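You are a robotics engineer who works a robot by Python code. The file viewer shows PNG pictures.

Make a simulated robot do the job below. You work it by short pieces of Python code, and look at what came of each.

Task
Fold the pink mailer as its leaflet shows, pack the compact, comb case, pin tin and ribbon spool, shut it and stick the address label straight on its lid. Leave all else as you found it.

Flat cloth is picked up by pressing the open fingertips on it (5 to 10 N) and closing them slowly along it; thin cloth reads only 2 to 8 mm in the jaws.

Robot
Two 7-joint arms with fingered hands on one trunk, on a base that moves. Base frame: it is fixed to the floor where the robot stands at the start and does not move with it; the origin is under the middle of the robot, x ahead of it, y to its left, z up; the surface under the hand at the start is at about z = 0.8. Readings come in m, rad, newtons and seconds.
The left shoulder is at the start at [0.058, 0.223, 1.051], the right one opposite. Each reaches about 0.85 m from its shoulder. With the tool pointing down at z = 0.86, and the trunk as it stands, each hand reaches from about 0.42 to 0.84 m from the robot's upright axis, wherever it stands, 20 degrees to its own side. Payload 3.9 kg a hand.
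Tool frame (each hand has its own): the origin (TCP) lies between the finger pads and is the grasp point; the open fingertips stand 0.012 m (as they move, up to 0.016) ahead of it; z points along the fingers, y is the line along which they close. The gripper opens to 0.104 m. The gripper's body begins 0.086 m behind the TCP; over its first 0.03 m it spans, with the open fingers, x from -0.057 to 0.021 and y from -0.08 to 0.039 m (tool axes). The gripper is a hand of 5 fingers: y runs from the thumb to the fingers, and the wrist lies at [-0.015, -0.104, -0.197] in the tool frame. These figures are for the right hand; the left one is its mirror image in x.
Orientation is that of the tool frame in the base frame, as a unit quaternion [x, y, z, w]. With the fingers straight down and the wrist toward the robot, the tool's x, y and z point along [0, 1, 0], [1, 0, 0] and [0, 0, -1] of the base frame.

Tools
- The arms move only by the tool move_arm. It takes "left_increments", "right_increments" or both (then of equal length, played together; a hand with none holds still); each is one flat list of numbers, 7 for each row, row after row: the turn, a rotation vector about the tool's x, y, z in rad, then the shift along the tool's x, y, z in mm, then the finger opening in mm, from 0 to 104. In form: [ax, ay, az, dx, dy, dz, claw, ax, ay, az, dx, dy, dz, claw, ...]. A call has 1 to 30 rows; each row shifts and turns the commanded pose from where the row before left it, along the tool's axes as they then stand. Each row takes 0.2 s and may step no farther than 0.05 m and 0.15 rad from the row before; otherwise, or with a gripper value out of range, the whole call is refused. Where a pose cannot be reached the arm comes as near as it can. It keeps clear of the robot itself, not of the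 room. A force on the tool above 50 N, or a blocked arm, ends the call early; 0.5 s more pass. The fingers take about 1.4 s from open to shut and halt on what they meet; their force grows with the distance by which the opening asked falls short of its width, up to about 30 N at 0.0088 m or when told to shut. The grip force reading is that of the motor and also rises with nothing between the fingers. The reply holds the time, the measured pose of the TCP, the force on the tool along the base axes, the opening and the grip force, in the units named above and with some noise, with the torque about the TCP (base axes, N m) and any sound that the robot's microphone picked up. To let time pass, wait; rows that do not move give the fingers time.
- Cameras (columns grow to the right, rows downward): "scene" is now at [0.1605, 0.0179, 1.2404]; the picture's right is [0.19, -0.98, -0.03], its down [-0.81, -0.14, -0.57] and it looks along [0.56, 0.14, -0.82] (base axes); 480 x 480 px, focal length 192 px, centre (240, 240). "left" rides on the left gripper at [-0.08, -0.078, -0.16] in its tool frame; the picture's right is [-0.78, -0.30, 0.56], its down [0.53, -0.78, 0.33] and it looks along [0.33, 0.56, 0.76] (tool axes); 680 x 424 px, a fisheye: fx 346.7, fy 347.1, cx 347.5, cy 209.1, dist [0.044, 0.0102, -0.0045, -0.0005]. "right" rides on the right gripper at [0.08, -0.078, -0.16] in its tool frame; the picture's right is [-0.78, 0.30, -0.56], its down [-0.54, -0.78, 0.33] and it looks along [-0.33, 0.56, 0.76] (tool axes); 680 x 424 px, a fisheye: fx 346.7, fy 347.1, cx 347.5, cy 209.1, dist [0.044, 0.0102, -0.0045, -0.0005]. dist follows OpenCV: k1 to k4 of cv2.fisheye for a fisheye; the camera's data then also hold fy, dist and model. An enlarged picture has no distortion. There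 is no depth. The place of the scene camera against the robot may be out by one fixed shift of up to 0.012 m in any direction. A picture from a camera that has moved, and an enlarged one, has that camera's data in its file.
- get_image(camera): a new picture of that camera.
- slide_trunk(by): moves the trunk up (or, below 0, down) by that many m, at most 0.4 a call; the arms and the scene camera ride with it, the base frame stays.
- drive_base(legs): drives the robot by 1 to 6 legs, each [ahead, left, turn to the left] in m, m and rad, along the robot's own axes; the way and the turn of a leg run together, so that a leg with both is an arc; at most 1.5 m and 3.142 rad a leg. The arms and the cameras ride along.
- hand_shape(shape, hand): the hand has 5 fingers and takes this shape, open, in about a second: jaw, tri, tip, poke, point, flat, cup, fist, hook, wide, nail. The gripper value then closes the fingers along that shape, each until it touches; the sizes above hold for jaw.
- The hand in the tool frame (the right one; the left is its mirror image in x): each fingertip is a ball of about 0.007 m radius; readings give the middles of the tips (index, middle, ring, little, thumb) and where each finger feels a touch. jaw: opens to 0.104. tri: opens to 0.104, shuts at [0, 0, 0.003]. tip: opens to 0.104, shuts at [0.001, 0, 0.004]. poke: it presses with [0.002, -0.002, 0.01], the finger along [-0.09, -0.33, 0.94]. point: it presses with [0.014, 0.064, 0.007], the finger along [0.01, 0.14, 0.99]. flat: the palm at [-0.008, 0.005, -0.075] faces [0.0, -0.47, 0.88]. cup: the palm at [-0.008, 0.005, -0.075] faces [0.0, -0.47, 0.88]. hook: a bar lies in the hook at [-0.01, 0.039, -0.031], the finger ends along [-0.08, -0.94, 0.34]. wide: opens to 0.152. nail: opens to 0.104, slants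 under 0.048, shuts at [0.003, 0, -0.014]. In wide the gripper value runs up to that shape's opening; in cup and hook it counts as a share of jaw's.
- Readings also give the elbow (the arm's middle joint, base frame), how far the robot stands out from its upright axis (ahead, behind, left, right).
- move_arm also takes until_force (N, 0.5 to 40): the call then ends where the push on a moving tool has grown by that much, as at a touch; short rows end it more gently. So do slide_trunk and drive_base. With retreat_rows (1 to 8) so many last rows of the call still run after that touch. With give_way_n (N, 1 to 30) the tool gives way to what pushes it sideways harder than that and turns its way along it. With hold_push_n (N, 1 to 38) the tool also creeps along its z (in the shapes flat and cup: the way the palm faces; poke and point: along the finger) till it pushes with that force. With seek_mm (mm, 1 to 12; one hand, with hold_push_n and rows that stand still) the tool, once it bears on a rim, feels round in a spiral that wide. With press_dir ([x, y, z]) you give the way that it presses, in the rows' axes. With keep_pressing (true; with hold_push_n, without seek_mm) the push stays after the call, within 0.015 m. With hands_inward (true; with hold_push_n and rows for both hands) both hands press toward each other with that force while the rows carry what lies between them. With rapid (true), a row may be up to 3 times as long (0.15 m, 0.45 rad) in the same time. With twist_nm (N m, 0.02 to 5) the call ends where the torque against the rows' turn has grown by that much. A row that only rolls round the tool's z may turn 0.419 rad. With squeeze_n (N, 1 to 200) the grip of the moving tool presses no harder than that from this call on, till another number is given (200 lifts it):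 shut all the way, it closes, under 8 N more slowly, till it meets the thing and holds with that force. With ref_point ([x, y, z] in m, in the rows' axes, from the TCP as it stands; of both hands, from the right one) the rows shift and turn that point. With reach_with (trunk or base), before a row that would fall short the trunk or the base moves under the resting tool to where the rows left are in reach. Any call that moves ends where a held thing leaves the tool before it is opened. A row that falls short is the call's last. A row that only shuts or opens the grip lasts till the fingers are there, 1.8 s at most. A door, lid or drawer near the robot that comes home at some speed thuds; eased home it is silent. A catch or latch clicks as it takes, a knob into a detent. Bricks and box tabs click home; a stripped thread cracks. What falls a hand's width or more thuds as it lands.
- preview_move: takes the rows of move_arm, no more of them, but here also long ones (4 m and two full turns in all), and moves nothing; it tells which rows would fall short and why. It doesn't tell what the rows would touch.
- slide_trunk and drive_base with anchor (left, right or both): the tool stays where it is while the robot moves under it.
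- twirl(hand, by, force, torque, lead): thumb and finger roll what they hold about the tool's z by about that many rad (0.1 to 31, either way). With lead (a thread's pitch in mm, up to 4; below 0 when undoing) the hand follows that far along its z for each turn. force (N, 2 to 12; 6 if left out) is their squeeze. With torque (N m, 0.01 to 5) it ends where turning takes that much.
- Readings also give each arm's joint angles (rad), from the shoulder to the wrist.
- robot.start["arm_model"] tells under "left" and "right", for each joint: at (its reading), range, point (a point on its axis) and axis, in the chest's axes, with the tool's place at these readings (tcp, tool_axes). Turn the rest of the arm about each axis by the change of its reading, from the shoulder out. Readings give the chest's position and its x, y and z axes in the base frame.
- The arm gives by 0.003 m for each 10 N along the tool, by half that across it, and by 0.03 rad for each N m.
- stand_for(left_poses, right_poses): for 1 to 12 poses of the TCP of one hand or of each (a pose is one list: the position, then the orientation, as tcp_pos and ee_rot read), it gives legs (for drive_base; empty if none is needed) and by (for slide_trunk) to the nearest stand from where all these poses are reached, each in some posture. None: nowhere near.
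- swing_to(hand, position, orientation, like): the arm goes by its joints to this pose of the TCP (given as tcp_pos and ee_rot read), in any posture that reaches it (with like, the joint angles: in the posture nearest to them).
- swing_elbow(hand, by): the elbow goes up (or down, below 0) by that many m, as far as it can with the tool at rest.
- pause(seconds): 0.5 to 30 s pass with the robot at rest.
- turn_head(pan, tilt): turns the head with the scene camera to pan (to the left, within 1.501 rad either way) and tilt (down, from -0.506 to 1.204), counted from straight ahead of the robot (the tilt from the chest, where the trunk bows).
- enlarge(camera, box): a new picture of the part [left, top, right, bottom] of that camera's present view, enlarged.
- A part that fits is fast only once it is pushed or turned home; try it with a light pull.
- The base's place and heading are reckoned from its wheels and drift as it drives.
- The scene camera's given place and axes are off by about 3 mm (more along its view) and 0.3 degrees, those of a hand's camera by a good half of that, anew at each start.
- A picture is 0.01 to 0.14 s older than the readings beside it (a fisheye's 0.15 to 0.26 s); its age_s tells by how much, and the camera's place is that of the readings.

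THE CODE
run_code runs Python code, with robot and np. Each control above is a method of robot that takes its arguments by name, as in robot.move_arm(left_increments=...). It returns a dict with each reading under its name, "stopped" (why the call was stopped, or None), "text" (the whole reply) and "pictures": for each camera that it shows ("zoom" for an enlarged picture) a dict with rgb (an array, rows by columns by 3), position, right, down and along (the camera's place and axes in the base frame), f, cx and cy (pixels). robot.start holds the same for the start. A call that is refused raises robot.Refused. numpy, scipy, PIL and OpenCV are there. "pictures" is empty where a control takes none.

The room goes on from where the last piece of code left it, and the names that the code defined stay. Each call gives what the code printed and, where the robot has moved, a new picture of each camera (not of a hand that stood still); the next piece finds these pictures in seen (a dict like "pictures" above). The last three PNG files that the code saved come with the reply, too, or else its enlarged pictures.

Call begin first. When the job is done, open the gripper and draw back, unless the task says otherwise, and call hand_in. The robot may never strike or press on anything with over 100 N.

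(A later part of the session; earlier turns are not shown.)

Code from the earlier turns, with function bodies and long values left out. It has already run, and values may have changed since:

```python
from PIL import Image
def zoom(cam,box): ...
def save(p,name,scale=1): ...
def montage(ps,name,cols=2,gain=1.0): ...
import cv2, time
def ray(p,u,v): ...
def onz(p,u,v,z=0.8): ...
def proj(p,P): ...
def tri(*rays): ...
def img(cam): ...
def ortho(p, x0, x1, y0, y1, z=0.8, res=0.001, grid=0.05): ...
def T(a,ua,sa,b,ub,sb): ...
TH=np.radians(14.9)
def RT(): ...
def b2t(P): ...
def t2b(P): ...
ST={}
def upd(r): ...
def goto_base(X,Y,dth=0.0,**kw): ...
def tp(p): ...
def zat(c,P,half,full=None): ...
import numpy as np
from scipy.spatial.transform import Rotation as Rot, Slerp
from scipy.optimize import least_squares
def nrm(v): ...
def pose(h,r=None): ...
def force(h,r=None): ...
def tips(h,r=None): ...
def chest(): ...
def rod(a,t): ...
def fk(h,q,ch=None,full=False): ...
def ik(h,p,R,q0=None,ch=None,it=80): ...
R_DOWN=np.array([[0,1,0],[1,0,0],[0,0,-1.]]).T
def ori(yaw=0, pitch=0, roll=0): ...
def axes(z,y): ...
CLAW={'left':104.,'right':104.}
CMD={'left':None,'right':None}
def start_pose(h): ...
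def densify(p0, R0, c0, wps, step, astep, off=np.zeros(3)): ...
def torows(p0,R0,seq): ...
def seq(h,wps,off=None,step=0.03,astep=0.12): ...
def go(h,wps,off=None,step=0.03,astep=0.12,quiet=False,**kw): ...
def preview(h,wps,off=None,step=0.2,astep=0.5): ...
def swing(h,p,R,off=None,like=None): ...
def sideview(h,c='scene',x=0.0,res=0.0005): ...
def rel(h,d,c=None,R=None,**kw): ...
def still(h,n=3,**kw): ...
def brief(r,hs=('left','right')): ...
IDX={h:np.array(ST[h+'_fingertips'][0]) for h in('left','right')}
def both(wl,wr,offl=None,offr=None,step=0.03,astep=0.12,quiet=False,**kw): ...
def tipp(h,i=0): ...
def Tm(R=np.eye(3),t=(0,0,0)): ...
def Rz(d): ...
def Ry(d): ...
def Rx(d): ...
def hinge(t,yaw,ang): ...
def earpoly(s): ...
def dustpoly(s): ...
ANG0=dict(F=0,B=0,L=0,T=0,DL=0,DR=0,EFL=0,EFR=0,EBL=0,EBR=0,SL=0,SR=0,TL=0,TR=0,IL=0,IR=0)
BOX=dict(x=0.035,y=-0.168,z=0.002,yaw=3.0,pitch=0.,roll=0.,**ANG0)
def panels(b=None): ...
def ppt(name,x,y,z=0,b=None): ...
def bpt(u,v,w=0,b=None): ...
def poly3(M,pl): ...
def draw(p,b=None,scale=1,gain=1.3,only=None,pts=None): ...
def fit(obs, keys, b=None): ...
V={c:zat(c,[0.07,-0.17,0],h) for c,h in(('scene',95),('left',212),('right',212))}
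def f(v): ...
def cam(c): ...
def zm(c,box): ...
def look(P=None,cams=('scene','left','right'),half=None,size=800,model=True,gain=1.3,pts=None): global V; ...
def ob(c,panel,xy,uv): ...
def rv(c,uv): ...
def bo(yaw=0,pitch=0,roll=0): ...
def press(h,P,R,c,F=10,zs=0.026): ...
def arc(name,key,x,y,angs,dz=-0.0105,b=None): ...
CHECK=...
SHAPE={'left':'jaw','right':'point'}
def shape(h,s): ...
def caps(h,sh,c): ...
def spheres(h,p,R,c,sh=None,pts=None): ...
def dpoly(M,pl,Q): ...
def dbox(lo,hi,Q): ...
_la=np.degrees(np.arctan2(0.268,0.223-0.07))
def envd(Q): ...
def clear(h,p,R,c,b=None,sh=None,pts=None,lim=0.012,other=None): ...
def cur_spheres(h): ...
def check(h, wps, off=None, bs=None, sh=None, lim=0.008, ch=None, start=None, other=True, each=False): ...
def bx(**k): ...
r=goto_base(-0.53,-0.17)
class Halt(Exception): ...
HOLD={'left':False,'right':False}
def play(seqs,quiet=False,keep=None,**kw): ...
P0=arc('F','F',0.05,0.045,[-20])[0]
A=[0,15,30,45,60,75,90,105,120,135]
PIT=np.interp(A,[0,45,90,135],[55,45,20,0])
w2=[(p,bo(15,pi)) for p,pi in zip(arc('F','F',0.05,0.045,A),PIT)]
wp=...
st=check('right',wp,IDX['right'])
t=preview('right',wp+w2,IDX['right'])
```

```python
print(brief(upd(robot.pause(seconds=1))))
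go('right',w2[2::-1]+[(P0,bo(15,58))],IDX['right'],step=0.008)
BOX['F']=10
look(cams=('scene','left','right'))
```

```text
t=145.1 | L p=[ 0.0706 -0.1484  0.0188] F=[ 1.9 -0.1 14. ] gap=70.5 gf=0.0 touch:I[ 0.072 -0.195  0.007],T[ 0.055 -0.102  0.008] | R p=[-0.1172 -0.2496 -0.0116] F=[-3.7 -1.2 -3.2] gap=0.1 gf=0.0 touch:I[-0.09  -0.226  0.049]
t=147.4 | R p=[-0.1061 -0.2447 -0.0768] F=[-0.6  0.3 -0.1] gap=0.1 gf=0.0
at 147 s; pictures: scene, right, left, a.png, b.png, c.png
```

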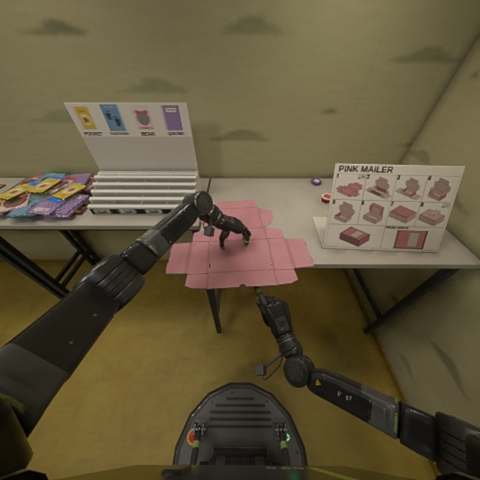

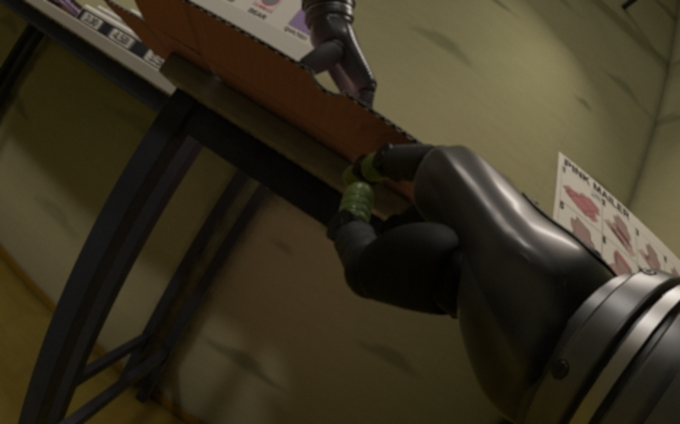

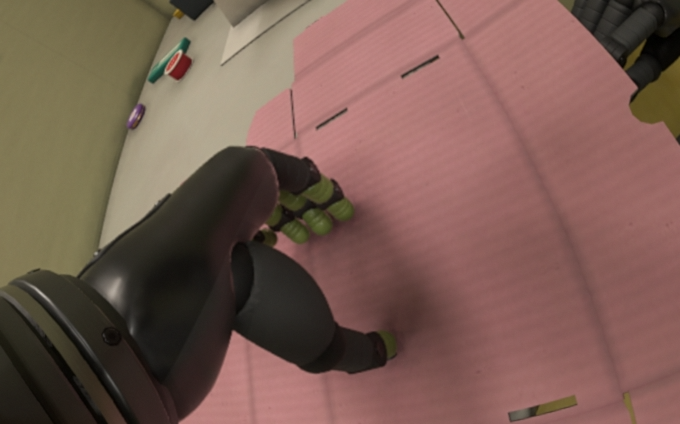

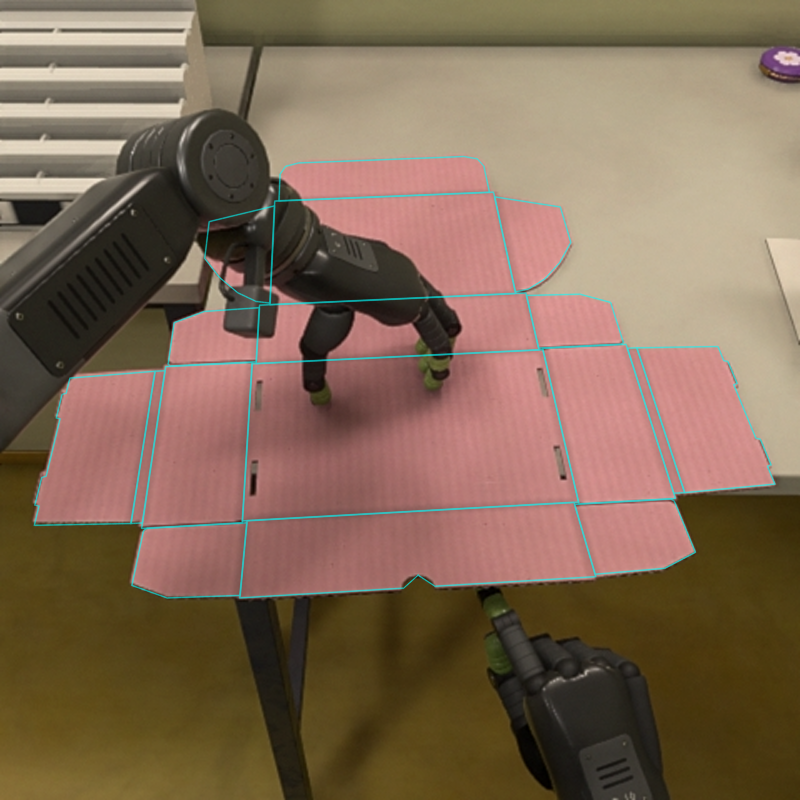

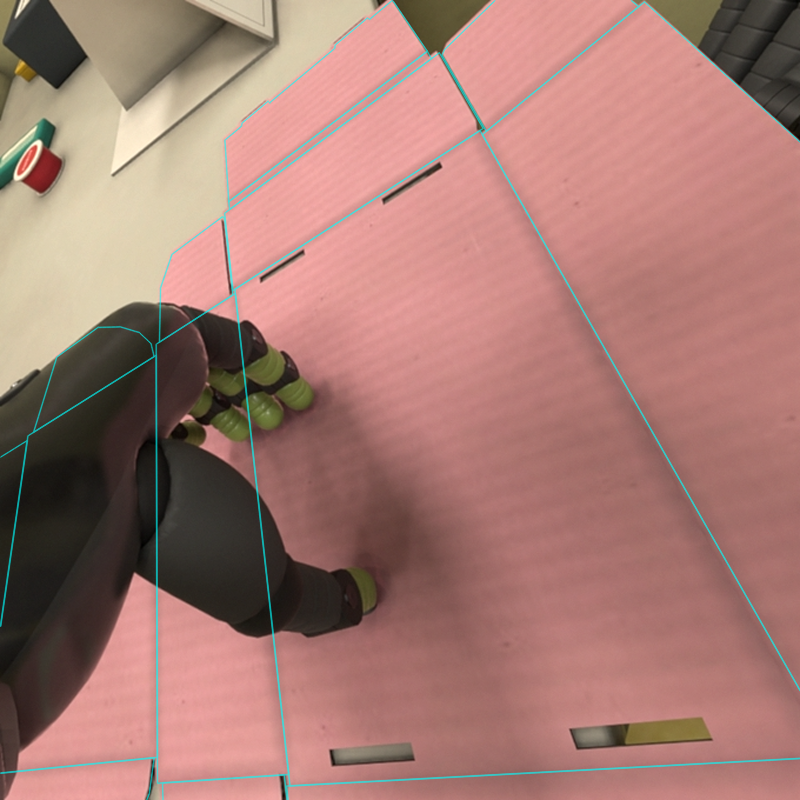

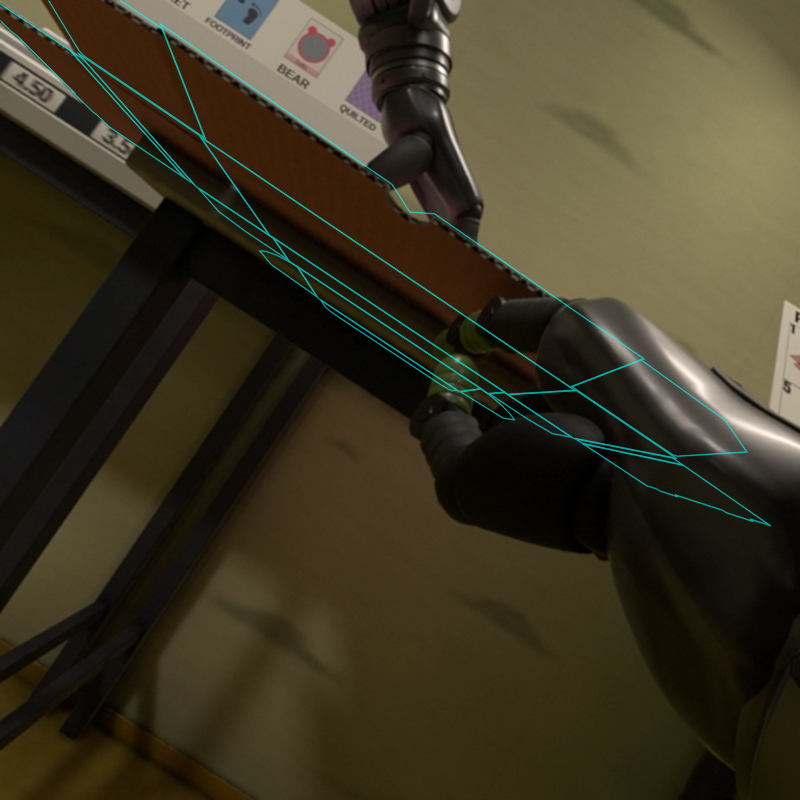

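```python
r=rel('left',[0,0,0.03],keep=False,quiet=True)
def press(h,P,R,c,F=10,zs=0.026,up=0.0):
    P=np.array(P,float)
    go(h,([([P[0],P[1],zs+up],R,c)] if up else [])+[([P[0],P[1],zs],R,c)],quiet=True)
    go(h,[([P[0],P[1],zs-0.03],R,c)],step=0.003,until_force=3,quiet=True)
    p,R0=pose(h)
    go(h,[(p-[0,0,F*0.00055],R0,c,3),(None,None,c,3)],keep=True)
press('left',bpt(-0.008,0.035),bo(-90),70,F=12)
A=[0,15,30,45,60,75,90,100,110,120]; PIT=np.interp(A,[0,45,90,135],[55,45,20,0])
w2=[(p,bo(15,pi)) for p,pi in zip(arc('F','F',0.052,0.045,A,dz=-0.010),PIT)]
check('right',w2,IDX['right'],[bx(F=a) for a in A],lim=0.02)
for w in w2[:7]:
    go('right',[w+(None,4),(None,None,None,3)],IDX['right'],step=0.005)
print(brief(upd(robot.pause(seconds=1))))
BOX['F']=90; look(cams=('left',),size=700); Image.open('a.png').save('d.png'); V90=V
go('right',w2[5:2:-1],IDX['right'],step=0.008)
BOX['F']=60; look(cams=('left','right'),size=700); Image.open('d.png').save('c.png')
```

```text
off target left [-0.0008  0.0007  0.0064] 0.003
t=153.1 | L p=[ 0.0241 -0.1342  0.0148] F=[ 0.1  0.8 11.2] gap=68.3 gf=0.1 touch:I[ 0.018 -0.181  0.003],M[ 0.035 -0.175  0.004],T[ 0.019 -0.085  0.004]
0 ok m0.76 F:I=-8 F:T=19
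1 ok m0.65 F:I=-5
2 ok m0.55 F:I=-2
3 ok m0.48 F:I=-0
4 ok m0.36 F:I=1
5 ok m0.31 F:I=1
6 ok m0.31 F:I=1
7 ok m0.34 F:I=1
8 ok m0.38 F:I=1
9 ok m0.44 F:I=1
t=155.4 | R p=[-0.118  -0.2495 -0.0593] F=[-0.1  0.   0.2] gap=0.1 gf=0.0
t=156.9 | R p=[-0.1229 -0.2478 -0.0419] F=[-0.2 -0.1 -2.4] gap=95.7 gf=0.1 touch:I[-0.102 -0.227  0.022]
t=158.8 | R p=[-0.1208 -0.2501 -0.0281] F=[-0.7  0.6 -4. ] gap=95.7 gf=0.0 touch:I[-0.095 -0.228  0.033]
t=160.3 | R p=[-0.1192 -0.2509 -0.0129] F=[-2.4 -1.1 -4.3] gap=95.7 gf=0.1 touch:I[-0.078 -0.226  0.037]
t=162.2 | R p=[-0.1149 -0.2521  0.0052] F=[-2.7 -0.6 -4.4] gap=95.7 gf=0.0 touch:I[-0.065 -0.223  0.049]
t=164.1 | R p=[-0.1087 -0.2527  0.0214] F=[-4.2 -2.1 -2.5] gap=0.1 gf=0.0 touch:I[-0.052 -0.223  0.05 ]
t=166.0 | R p=[-0.0992 -0.2505  0.0349] F=[-3.3 -0.5 -1.2] gap=96.0 gf=0.1 touch:I[-0.04  -0.218  0.054]
t=167.0 | L p=[ 0.0236 -0.1352  0.0138] F=[ 1.5 -0.8 11. ] gap=67.5 gf=0.1 touch:M[ 0.034 -0.177  0.002],T[ 0.016 -0.087  0.001] | R p=[-0.0993 -0.2503  0.0352] F=[-3.7  0.3 -1.1] gap=0.2 gf=0.0 touch:I[-0.039 -0.219  0.054]
t=168.7 | R p=[-0.1186 -0.2494 -0.0127] F=[ 0.7 -0.4  0.2] gap=0.2 gf=0.1
at 169 s; pictures: scene, right, left, a.png, b.png, c.png
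```

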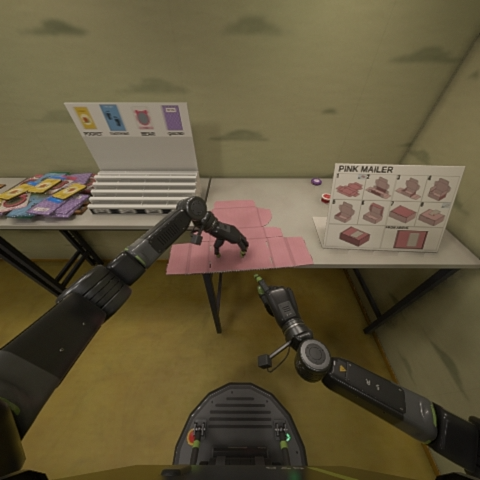

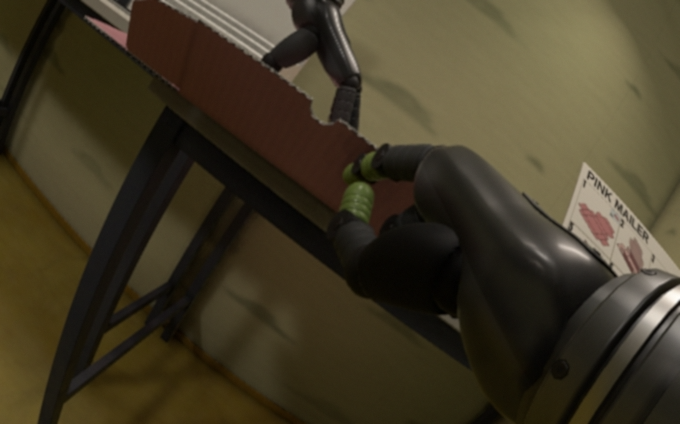

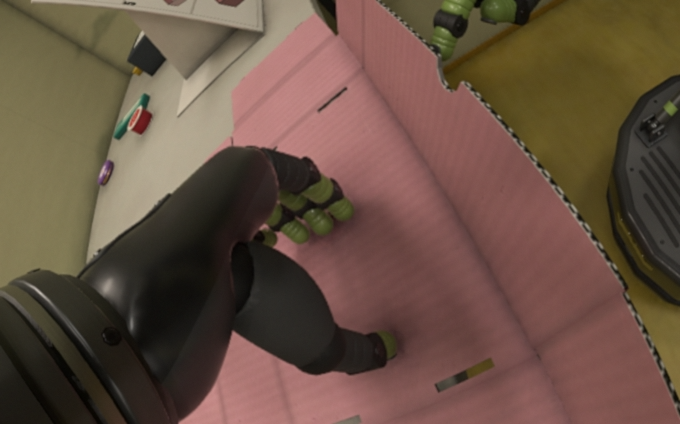

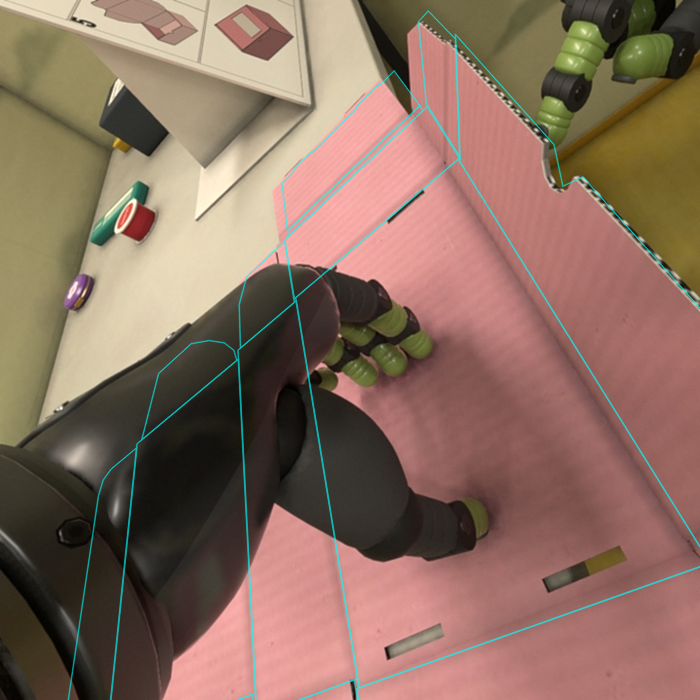

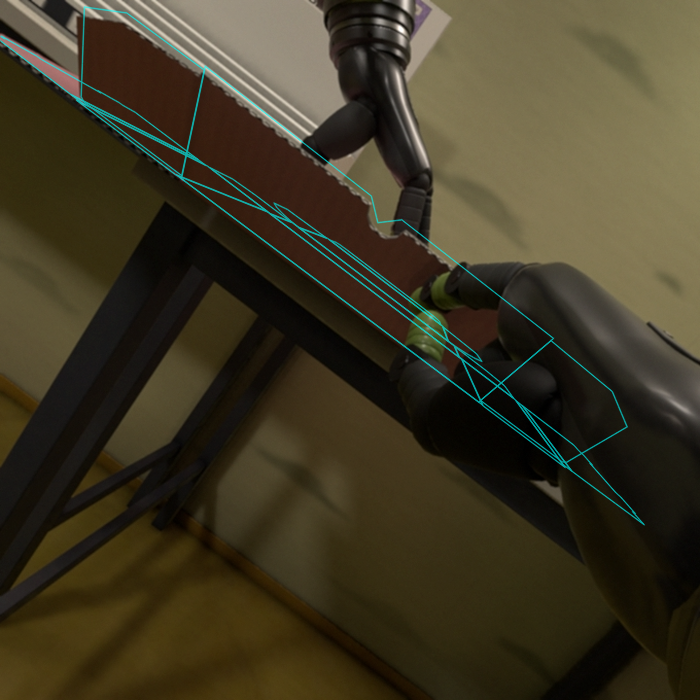

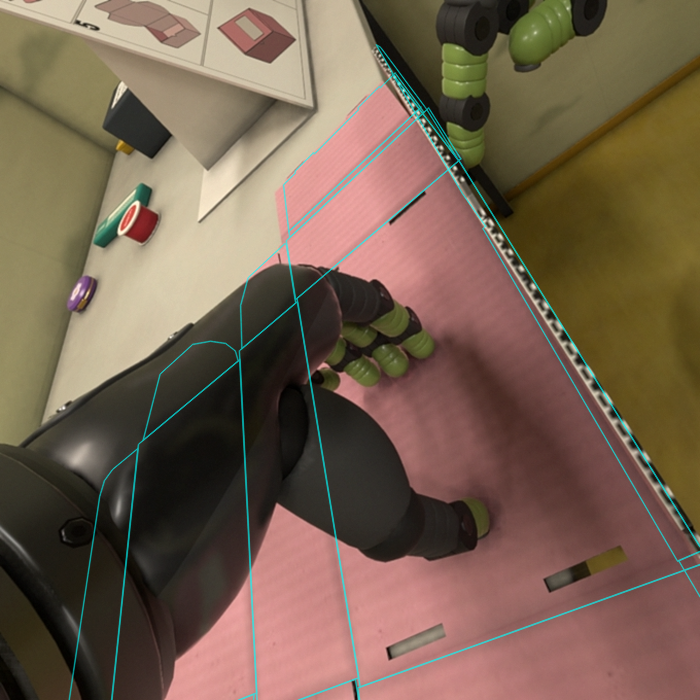

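```python
go('right',[([-0.13,-0.24,0.04],bo(15,45)),([-0.11,-0.33,0.06],bo(15,25)),([0.0,-0.38,0.14],ori(10,0))],IDX['right'],quiet=True)
rel('left',[0,0,0.08],keep=False,quiet=True)
go('left',[([0.0,0.0,0.17],ori(-30))],quiet=True)
BOX.update(F=55,yaw=6.5,x=0.038)
look(size=850)
```

```text
at 176 s; pictures: scene, right, left, a.png, b.png, c.png
```

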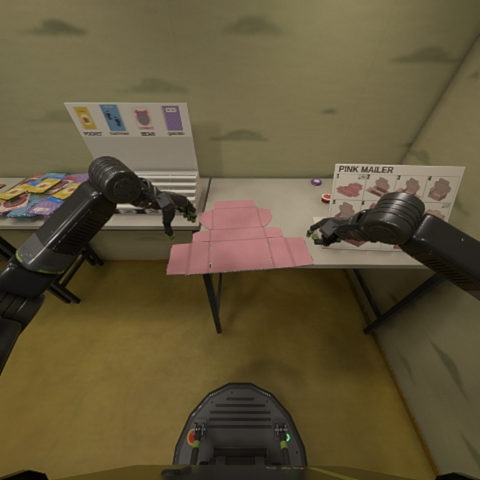

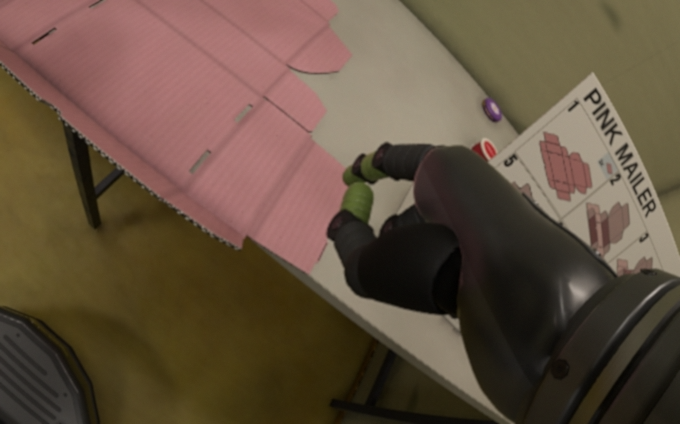

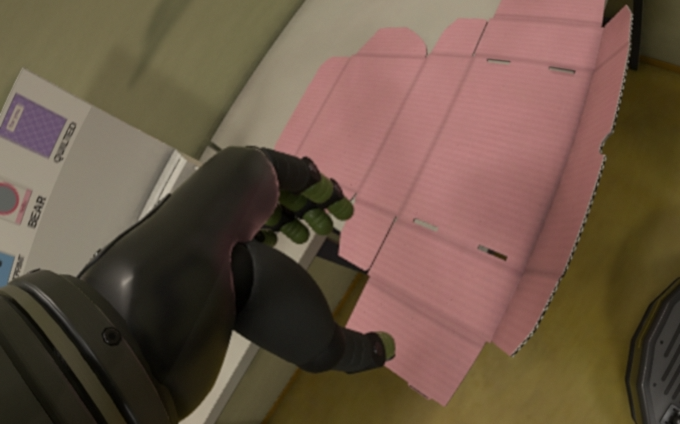

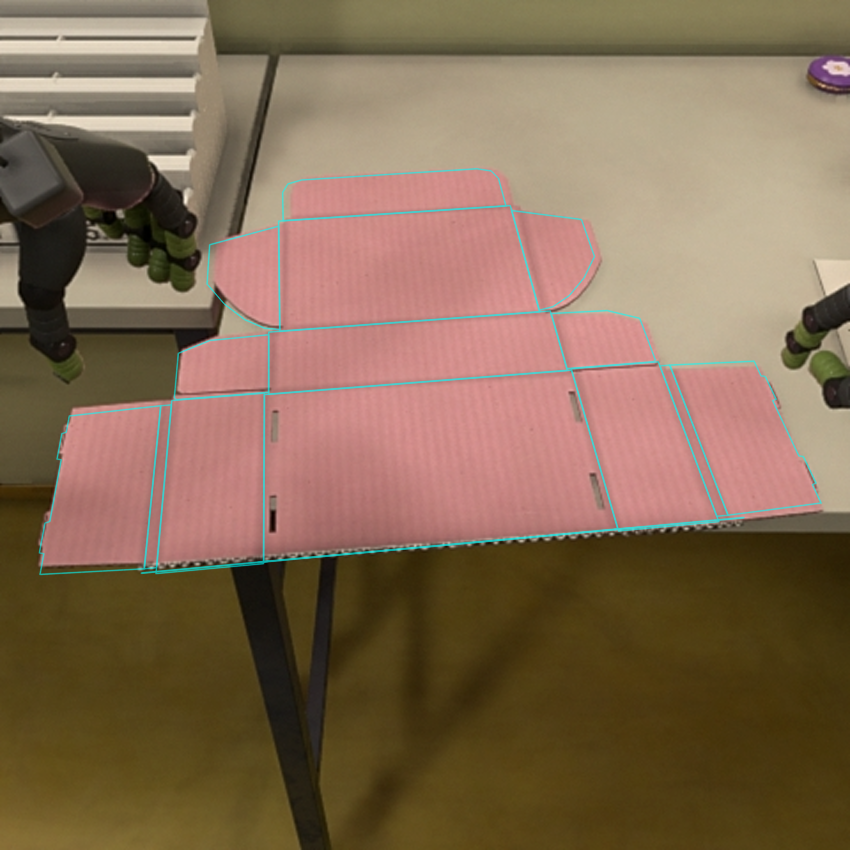

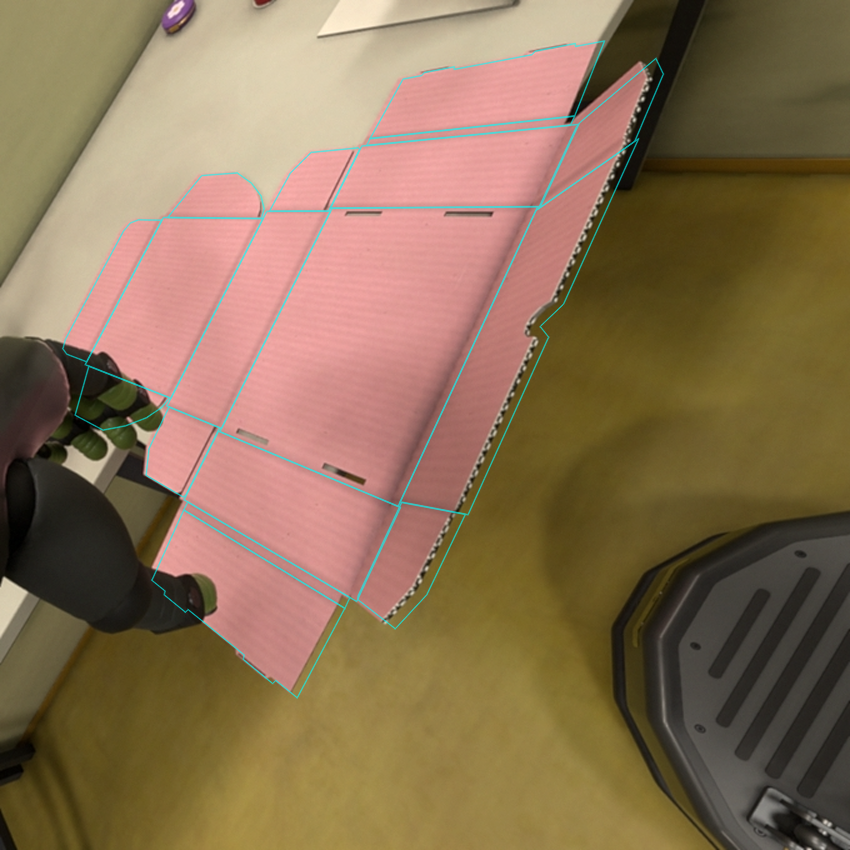

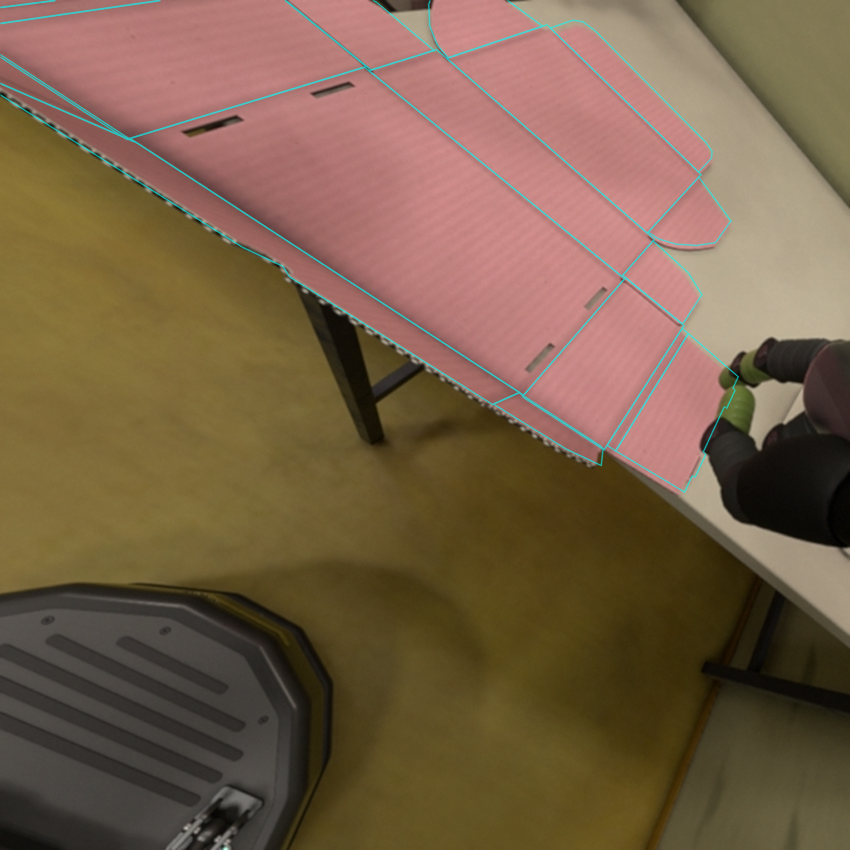

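```python
FITC=r'''
TK2=0.0015
def pinkness(p):
    if 'pk' not in p:
        f=cv2.GaussianBlur(p['rgb'].astype(np.float32),(0,0),1.0); R,G,B=f[...,0],f[...,1],f[...,2]
        p['pk']=np.clip((R-G+0.5*(B-G))/(R+G+B+25),0.0,0.13)
    return p['pk']
def edge_samples():
    S=[]; P=panels(dict(BOX,**ANG0))
    def crease(n,a,b):
        if abs(a[0])<1e-6 and abs(b[0])<1e-6 and n!='floor': return True
        if n=='floor': return True
        if n in('F','B','L') and abs(a[1]-b[1])<1e-6 and abs(a[1])>0.1: return True
        if n in('B','L','SL','SR','TL','TR') and abs(a[0]-b[0])<1e-6: return True
        return False
    for n,(M,pl) in P.items():
        A=np.array(pl); ar=np.sum(A[:,0]*np.roll(A[:,1],-1)-A[:,1]*np.roll(A[:,0],-1))
        for i in range(len(pl)):
            a,b=A[i],A[(i+1)%len(pl)]; L=np.linalg.norm(b-a)
            if L<0.0125 or (n=='F' and abs(a[1])<0.011 and abs(b[1])<0.011): continue
            t=(b-a)/L; o=np.array([t[1],-t[0]])*np.sign(ar)
            for s in np.linspace(0.004,L-0.004,max(2,int(L/0.008))): S.append((n,a+t*s,t,o,crease(n,a,b)))
    for su in(1,-1):
        for sv in(1,-1):
            for u in(0.03,0.04,0.05):
                for e in(1,-1): S.append(('floor',np.array([su*u,sv*0.110+e*0.0024]),np.array([1.,0]),np.array([0,-e*1.]),False))
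            for e in(1,-1): S.append(('floor',np.array([su*0.0398+e*0.0153,sv*0.110]),np.array([0,1.]),np.array([-e*1.,0]),False))
    return S
ES=edge_samples()
EN=np.array([s[0] for s in ES]); EP=np.array([s[1] for s in ES]); ET=np.array([s[2] for s in ES]); EO=np.array([s[3] for s in ES]); EC=np.array([s[4] for s in ES])
def world_pts(P,idx,zs,d=None):
    out=np.zeros((len(idx),3)); xy=EP[idx]+(0 if d is None else d)
    for n in set(EN[idx]):
        m=EN[idx]==n; M=P[n][0]; out[m]=np.c_[xy[m],zs[m]]@M[:3,:3].T+M[:3,3]
    return out
def inpoly(pl,L):
    A=np.array(pl,float); B=np.roll(A,-1,0); E=B-A
    c=((A[None,:,1]>L[:,None,1])!=(B[None,:,1]>L[:,None,1]))&(L[:,None,0]<E[None,:,0]*(L[:,None,1]-A[None,:,1])/(E[None,:,1]+1e-12)+A[None,:,0])
    return c.sum(1)%2==1
def hits(P,o,W,names,front=True):
    hit=np.zeros(len(W),bool)
    for n,(M,pl) in P.items():
        ol=(o-M[:3,3])@M[:3,:3]; Wl=(W-M[:3,3])@M[:3,:3]; t=ol[2]/(ol[2]-Wl[:,2]+1e-12); X=ol+(Wl-ol)*t[:,None]
        D=np.linalg.norm(W-o,axis=1)
        hit|=(t>0)&((t<1-0.004/D) if front else True)&inpoly(pl,X[:,:2])&(names!=n)
    return hit
def autofit(keys,views=None,b=None,rng=(0.010,0.006,0.004,0.003),verbose=True):
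    b=b or BOX; views=list((views or V).values()); sc=np.array([0.001 if k in('x','y','z') else 1. for k in keys]); b0=dict(b); v=np.zeros(len(keys))
    st=lambda v: dict(b0,**{k:b0[k]+v[i]*sc[i] for i,k in enumerate(keys)})
    for rg in rng:
        P=panels(st(v)); ob=[]
        for p in views:
            o=p['position']; idx=np.arange(len(ES)); side=np.array([np.sign((o-P[n][0][:3,3])@P[n][0][:3,2]) for n in EN]); zs=side*TK2
            W=world_pts(P,idx,zs); D=np.linalg.norm(W-o,axis=1); dr=(W-o)/D[:,None]
            cosv=np.abs(np.array([P[n][0][:3,2] for n in EN])*dr).sum(1)*0+np.abs((np.array([P[n][0][:3,2] for n in EN])*dr).sum(1))
            uv=proj(p,W); H,Wd=p['rgb'].shape[:2]
            ok=(uv[:,0]>8)&(uv[:,0]<Wd-8)&(uv[:,1]>8)&(uv[:,1]<H-8)&(dr@p['along']>0.1)&(cosv>0.15)&~hits(P,o,W,EN)
            ok&=~EC|~hits(P,o,world_pts(P,idx,zs,EO*0.008),EN,False)
            if 'occ' in p:
                Q,Rr=p['occ']; w=Q-o; al=dr@w.T; d2=(w*w).sum(1)[None]-al**2
                ok&=~((d2<(Rr[None]+0.003)**2)&(al>0.03)&(al<D[:,None]+0.005)).any(1)
            tt=proj(p,world_pts(P,idx,zs,ET*0.002))-uv; tt/=np.linalg.norm(tt,axis=1)[:,None]+1e-9; nn=np.c_[tt[:,1],-tt[:,0]]
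            oo=proj(p,world_pts(P,idx,zs,EO*0.002))-uv; nn*=np.sign((nn*oo).sum(1))[:,None]
            ppm=p['f']/D/np.maximum(dr@p['along'],0.3)
            ii=np.where(ok)[0]
            if not len(ii): continue
            s=np.linspace(-1,1,41); ds=(rg*ppm[ii])[:,None]*s[None]; pk=pinkness(p)
            def samp(e): return cv2.remap(pk,(uv[ii,0,None]+nn[ii,0,None]*(ds+e)).astype(np.float32),(uv[ii,1,None]+nn[ii,1,None]*(ds+e)).astype(np.float32),cv2.INTER_LINEAR,borderMode=cv2.BORDER_REPLICATE)
            g=samp(-2)-samp(2); j=(g*(1-0.35*s[None]**2)).argmax(1); gm=g[np.arange(len(ii)),j]; good=(gm>0.04)&(j>0)&(j<40)
            ii2=ii[good]; ob.append((p,ii2,zs[ii2],uv[ii2]+nn[ii2]*ds[np.arange(len(ii)),j][good][:,None],nn[ii2],ppm[ii2]))
        def f(v):
            P=panels(st(v)); return np.concatenate([1000*((proj(p,world_pts(P,ii,zs))-t)*nn).sum(1)/ppm for p,ii,zs,t,nn,ppm in ob if len(ii)]+[0.03*v])
        s=least_squares(f,v,loss='soft_l1' if rg>0.005 else 'cauchy',f_scale=1.0,max_nfev=12,diff_step=None); v=s.x
    sd=np.sqrt(np.diag(np.linalg.inv(s.jac.T@s.jac)))*2
    b.update({k:float(x) for k,x in st(v).items()})
    if verbose: print(' '.join(('%s=%.4f'%(k,b[k]) if k in('x','y','z') else '%s=%.1f'%(k,b[k]))+('' if sd[i]<1.5 else '(+-%.0f)'%sd[i]) for i,k in enumerate(keys)),'| n',[len(o[1]) for o in ob],'med %.2f'%np.median(np.abs(s.fun)))
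def look(P=None,cams=('scene','left','right'),half=None,size=800,model=True,gain=1.3,pts=None,keys=None,show=None,**kw):
    global V
    P=bpt(0,0,0.03) if P is None else P; V={}; half=half or {}
    a,b_=cur_spheres('left'),cur_spheres('right')
    for c in cams:
        V[c]=zat(c,P,half.get(c,80 if c=='scene' else 212)); V[c]['k']=size/V[c]['rgb'].shape[0]
        keep=[np.ones(len(x[0]),bool) if c!=h else x[0]!='C' for x,h in((a,'left'),(b_,'right'))]
        V[c]['occ']=(np.r_[a[1][keep[0]],b_[1][keep[1]]],np.r_[a[2][keep[0]],b_[2][keep[1]]])
    if keys: autofit(keys.split() if isinstance(keys,str) else keys,**kw)
    showv(show or cams,model,gain,pts)
def showv(cams=None,model=True,gain=1.3,pts=None):
    ims=[draw(V[c],scale=V[c]['k'],only=None if model else [],gain=gain,pts=pts) for c in (cams or V)]
    montage(ims,'a.png',len(ims))
'''
exec(FITC)
BOX['z']=0.0018
t0=time.time(); look(keys='x y z yaw F SL EFL EFR',size=640); print(time.time()-t0)
```

```text
x=0.0378 y=-0.1688 z=0.0023 yaw=5.4 F=59.6 SL=1.4 EFL=-1.8(+-2) EFR=6.4 | n [211, 173, 139] med 0.76
13.818108081817627
at 176 s; pictures: a.png
```

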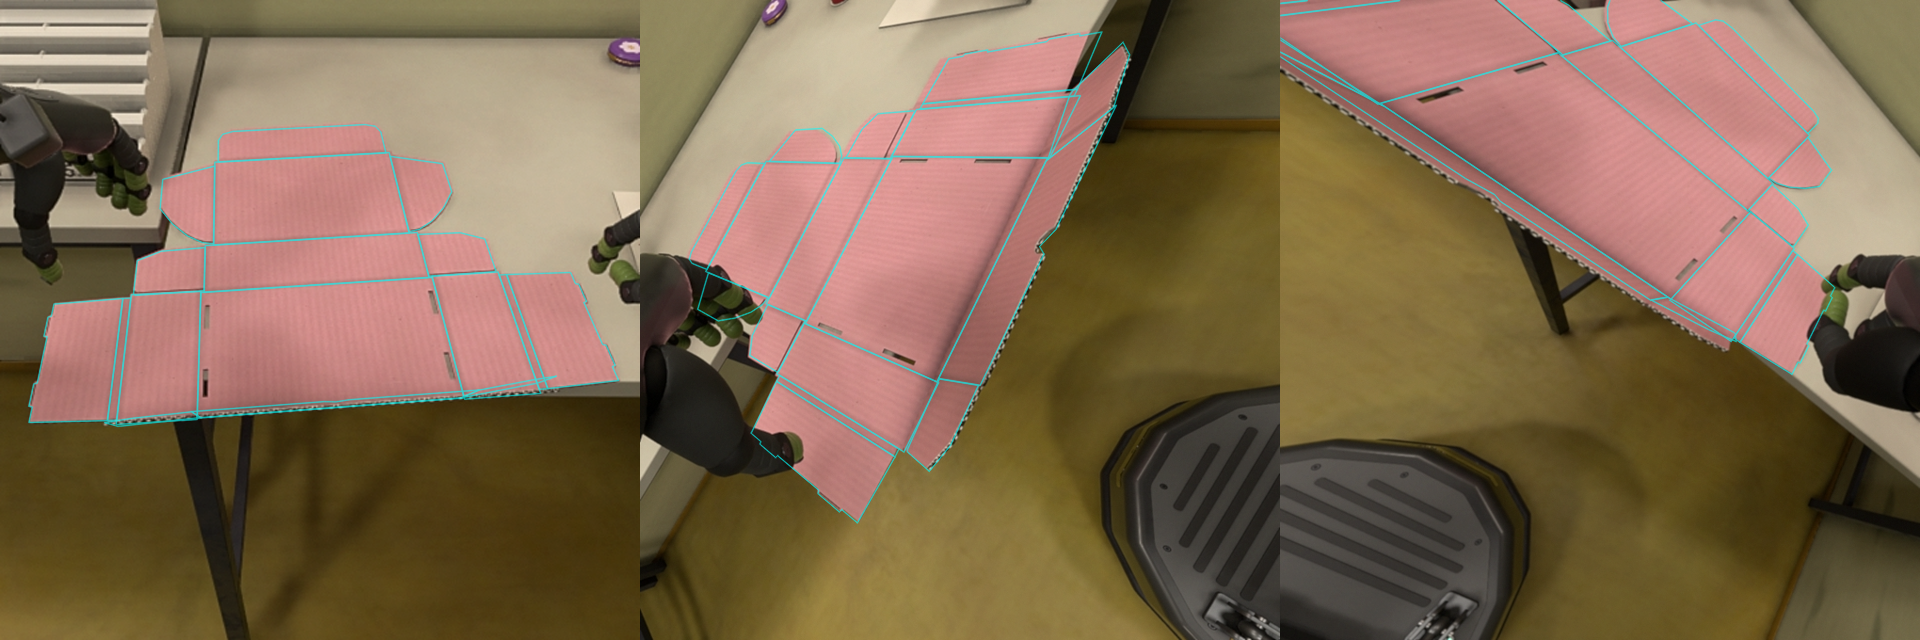

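```python
OPT=r'''
def Rz(d): t=np.radians(d); c,s=np.cos(t),np.sin(t); return np.array([[c,-s,0],[s,c,0],[0,0,1.]])
def Ry(d): t=np.radians(d); c,s=np.cos(t),np.sin(t); return np.array([[c,0,s],[0,1.,0],[-s,0,c]])
def Rx(d): t=np.radians(d); c,s=np.cos(t),np.sin(t); return np.array([[1.,0,0],[0,c,-s],[0,s,c]])
def ori(yaw=0,pitch=0,roll=0): return Rz(yaw)@Rx(roll)@Ry(-pitch)@R_DOWN
_SC={}
def lsph(h,sh,c):
    k=(h,sh,round(c) if sh=='jaw' else 0)
    if k not in _SC: _SC[k]=spheres(h,np.zeros(3),np.eye(3),c,sh)
    return _SC[k]
def cost(h,P,R,off,PN,sh,c,contact,q0,oth,want=0.008,useik=True):
    N,Q,Rr=lsph(h,sh,c); p=P-R@off; Q=Q@R.T+p; C=0; q=q0
    if useik:
        q,e,m,pts=ik(h,p,R,q0,None,it=20); C+=(e*300)**2*10+(max(0,0.3-m)*8)**2
        Q=np.r_[Q,np.linspace(pts[5],pts[3],8)]; Rr=np.r_[Rr,np.full(8,0.047)]; N=np.r_[N,['fore']*8]
    for n,(M,pl) in PN.items():
        d=dpoly(M,pl,Q)-0.0015-Rr; w=np.where(np.isin(N,list(contact.get(n,''))),0.0,want); C+=(np.max(np.maximum(w-d,0))*1000)**2
    for n,d in envd(Q).items():
        w={'table':0.004,'table2':0.006}.get(n,0.03); w=np.where(np.isin(N,list(contact.get(n,''))),-0.003,w); C+=(np.max(np.maximum(w-(d-Rr),0))*1000)**2
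    if oth is not None: C+=(max(0,0.025-(np.linalg.norm(Q[:,None]-oth[1][None],axis=2)-oth[2][None]-Rr[:,None]).min())*1000)**2
    return C,q
def search(h,items,off,grid,sh=None,c=0,contact={},oth=None,top=6,want=0.008):
    # items: (point,box state); one turn for all of them
    sh=sh or SHAPE[h]; PN=[panels(b) for _,b in items]; q0=np.array(ST[h+'_joint angles'])
    res=sorted((sum(cost(h,np.array(P),bo(*g),off,pn,sh,c,contact,q0,oth,want,False)[0] for (P,_),pn in zip(items,PN)),g) for g in grid)[:40]
    res=sorted((sum(cost(h,np.array(P),bo(*g),off,pn,sh,c,contact,q0,oth,want)[0] for (P,_),pn in zip(items,PN)),g) for _,g in res)[:top]
    print([(round(float(a),1),g) for a,g in res]); return res[0][1]
import itertools
def G(y,p,r): return list(itertools.product(y,p,r))
'''
exec(OPT)
BOX.update(EFL=0,EFR=0,SL=0,z=0.002)
def seesaw(a):
    # tilt about the table's front edge
    b=dict(BOX); M=Tm(Ry(-a),(-0.005,0,0))@Tm(np.eye(3),(0.005,0,0))@panels(BOX)['floor'][0]
    y,p,r_=Rot.from_matrix(M[:3,:3]).as_euler('ZYX',degrees=True); b.update(x=M[0,3],y=M[1,3],z=M[2,3],yaw=y,pitch=p,roll=r_,B=-3); return b
bs=seesaw(10)
P=ppt('DL',0.038,-0.085,-0.018,bs); print(P)
t0=time.time()
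search('left',[(P,bs)],IDX['left'],G(range(-100,1,20),range(-10,61,15),range(-75,16,15)),sh='point',contact={'DL':'I'}); print(time.time()-t0)
for a in(20,45,70,90):
    b=bx(B=a); search('left',[(ppt('DL',0.038,-0.085,-0.0105,b),b)],IDX['left'],G(range(-100,1,20),range(-10,61,15),range(-75,16,15)),sh='point',contact={'DL':'I'})
```

```text
[ 0.2511 -0.0051  0.0208]
[(93.1, (-20, 5, -15)), (99.3, (-20, 5, 0)), (112.4, (0, -10, -15)), (145.8, (-40, 35, 15)), (146.1, (-20, -10, 15)), (146.5, (-40, 5, 15))]
2.4741013050079346
[(66.4, (0, 20, -45)), (67.9, (0, 5, -45)), (68.9, (0, 20, 0)), (69.4, (-20, 20, 15)), (69.4, (-40, 20, 15)), (71.5, (-20, 20, 0))]
[(14.1, (0, -10, -75)), (23.2, (-20, 20, -75)), (26.1, (-40, 35, -75)), (38.4, (-40, 50, -75)), (42.6, (-40, 35, -60)), (44.3, (0, 5, -75))]
[(0.2, (0, -10, -75)), (1.7, (-20, 5, -60)), (1.9, (-20, 5, -75)), (2.5, (-60, 50, -75)), (2.7, (-40, 20, -60)), (3.4, (-60, 50, -60))]
[(5465.9, (-80, 35, -60)), (8220.8, (-80, 20, -45)), (8518.0, (-100, 50, -75)), (8734.6, (-100, 35, 0)), (8756.6, (-100, -10, -15)), (8902.3, (-100, 5, -15))]
at 176 s; pictures: none, as the robot has not moved
```

```python
go('right',[([-0.03,-0.30,0.2],ori(10))],quiet=True)
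go('left',[([-0.06,0.03,0.17],ori(-60))],quiet=True)
goto_base(-0.43,-0.17)
shape('right','hook'); upd(robot.pause(seconds=0.7)); print(ST['right_fingertips'])
go('right',[([0.16,-0.25,0.15],ori(5))])
def sideview(h,c='scene',x=0.0,res=0.0005,half=None):
    p,R=pose(h); Z=zat(c,p+R@[0,0.0,-0.06],half or(80 if c=='scene' else 150))
    ys=np.arange(0.14,-0.14,-res); zs=np.arange(-0.22,0.04,res); Zz,Y=np.meshgrid(zs,ys,indexing='ij')
    P=np.stack([np.full(Y.size,x),Y.ravel(),Zz.ravel()],1)@R.T+p
    uv=proj(Z,P).astype(np.float32)
    im=np.ascontiguousarray(cv2.remap(Z['rgb'],uv[:,0].reshape(Y.shape),uv[:,1].reshape(Y.shape),cv2.INTER_CUBIC))
    im=np.clip(im*1.8,0,255).astype(np.uint8)
    for g in np.arange(-0.12,0.13,0.02):
        for z in np.arange(-0.2,0.04,0.02):
            cv2.circle(im,(int(round((0.14-g)/res)),int(round((z+0.22)/res))),2 if abs(g)<1e-6 or abs(z)<1e-6 else 1,(255,255,0) if abs(g)<1e-6 or abs(z)<1e-6 else (0,255,255),-1)
    return im
go('left',[([0.15,0.0,0.10],ori(-75,20))])
save(sideview('right','left',0.006),'b.png',1.5)
look(keys='x y yaw F',size=640)
```

```text
[[0.0079, 0.0334, -0.0161], [-0.0097, 0.036, -0.0094], [-0.0281, 0.03, -0.0162], [-0.0469, 0.0217, -0.0298], [0.0502, 0.0488, -0.0422]]
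t=185.7 | R p=[ 0.1609 -0.25    0.1492] F=[-0.2  0.7  0.1] gap=40.1 gf=0.0
t=187.2 | L p=[0.151  0.0009 0.0996] F=[ 0.1  0.1 -1.2] gap=70.2 gf=0.0
x=0.0379 y=-0.1688 yaw=5.4 F=60.6 | n [181, 124, 155] med 0.68
at 187 s; pictures: scene, right, left, b.png, a.png
```

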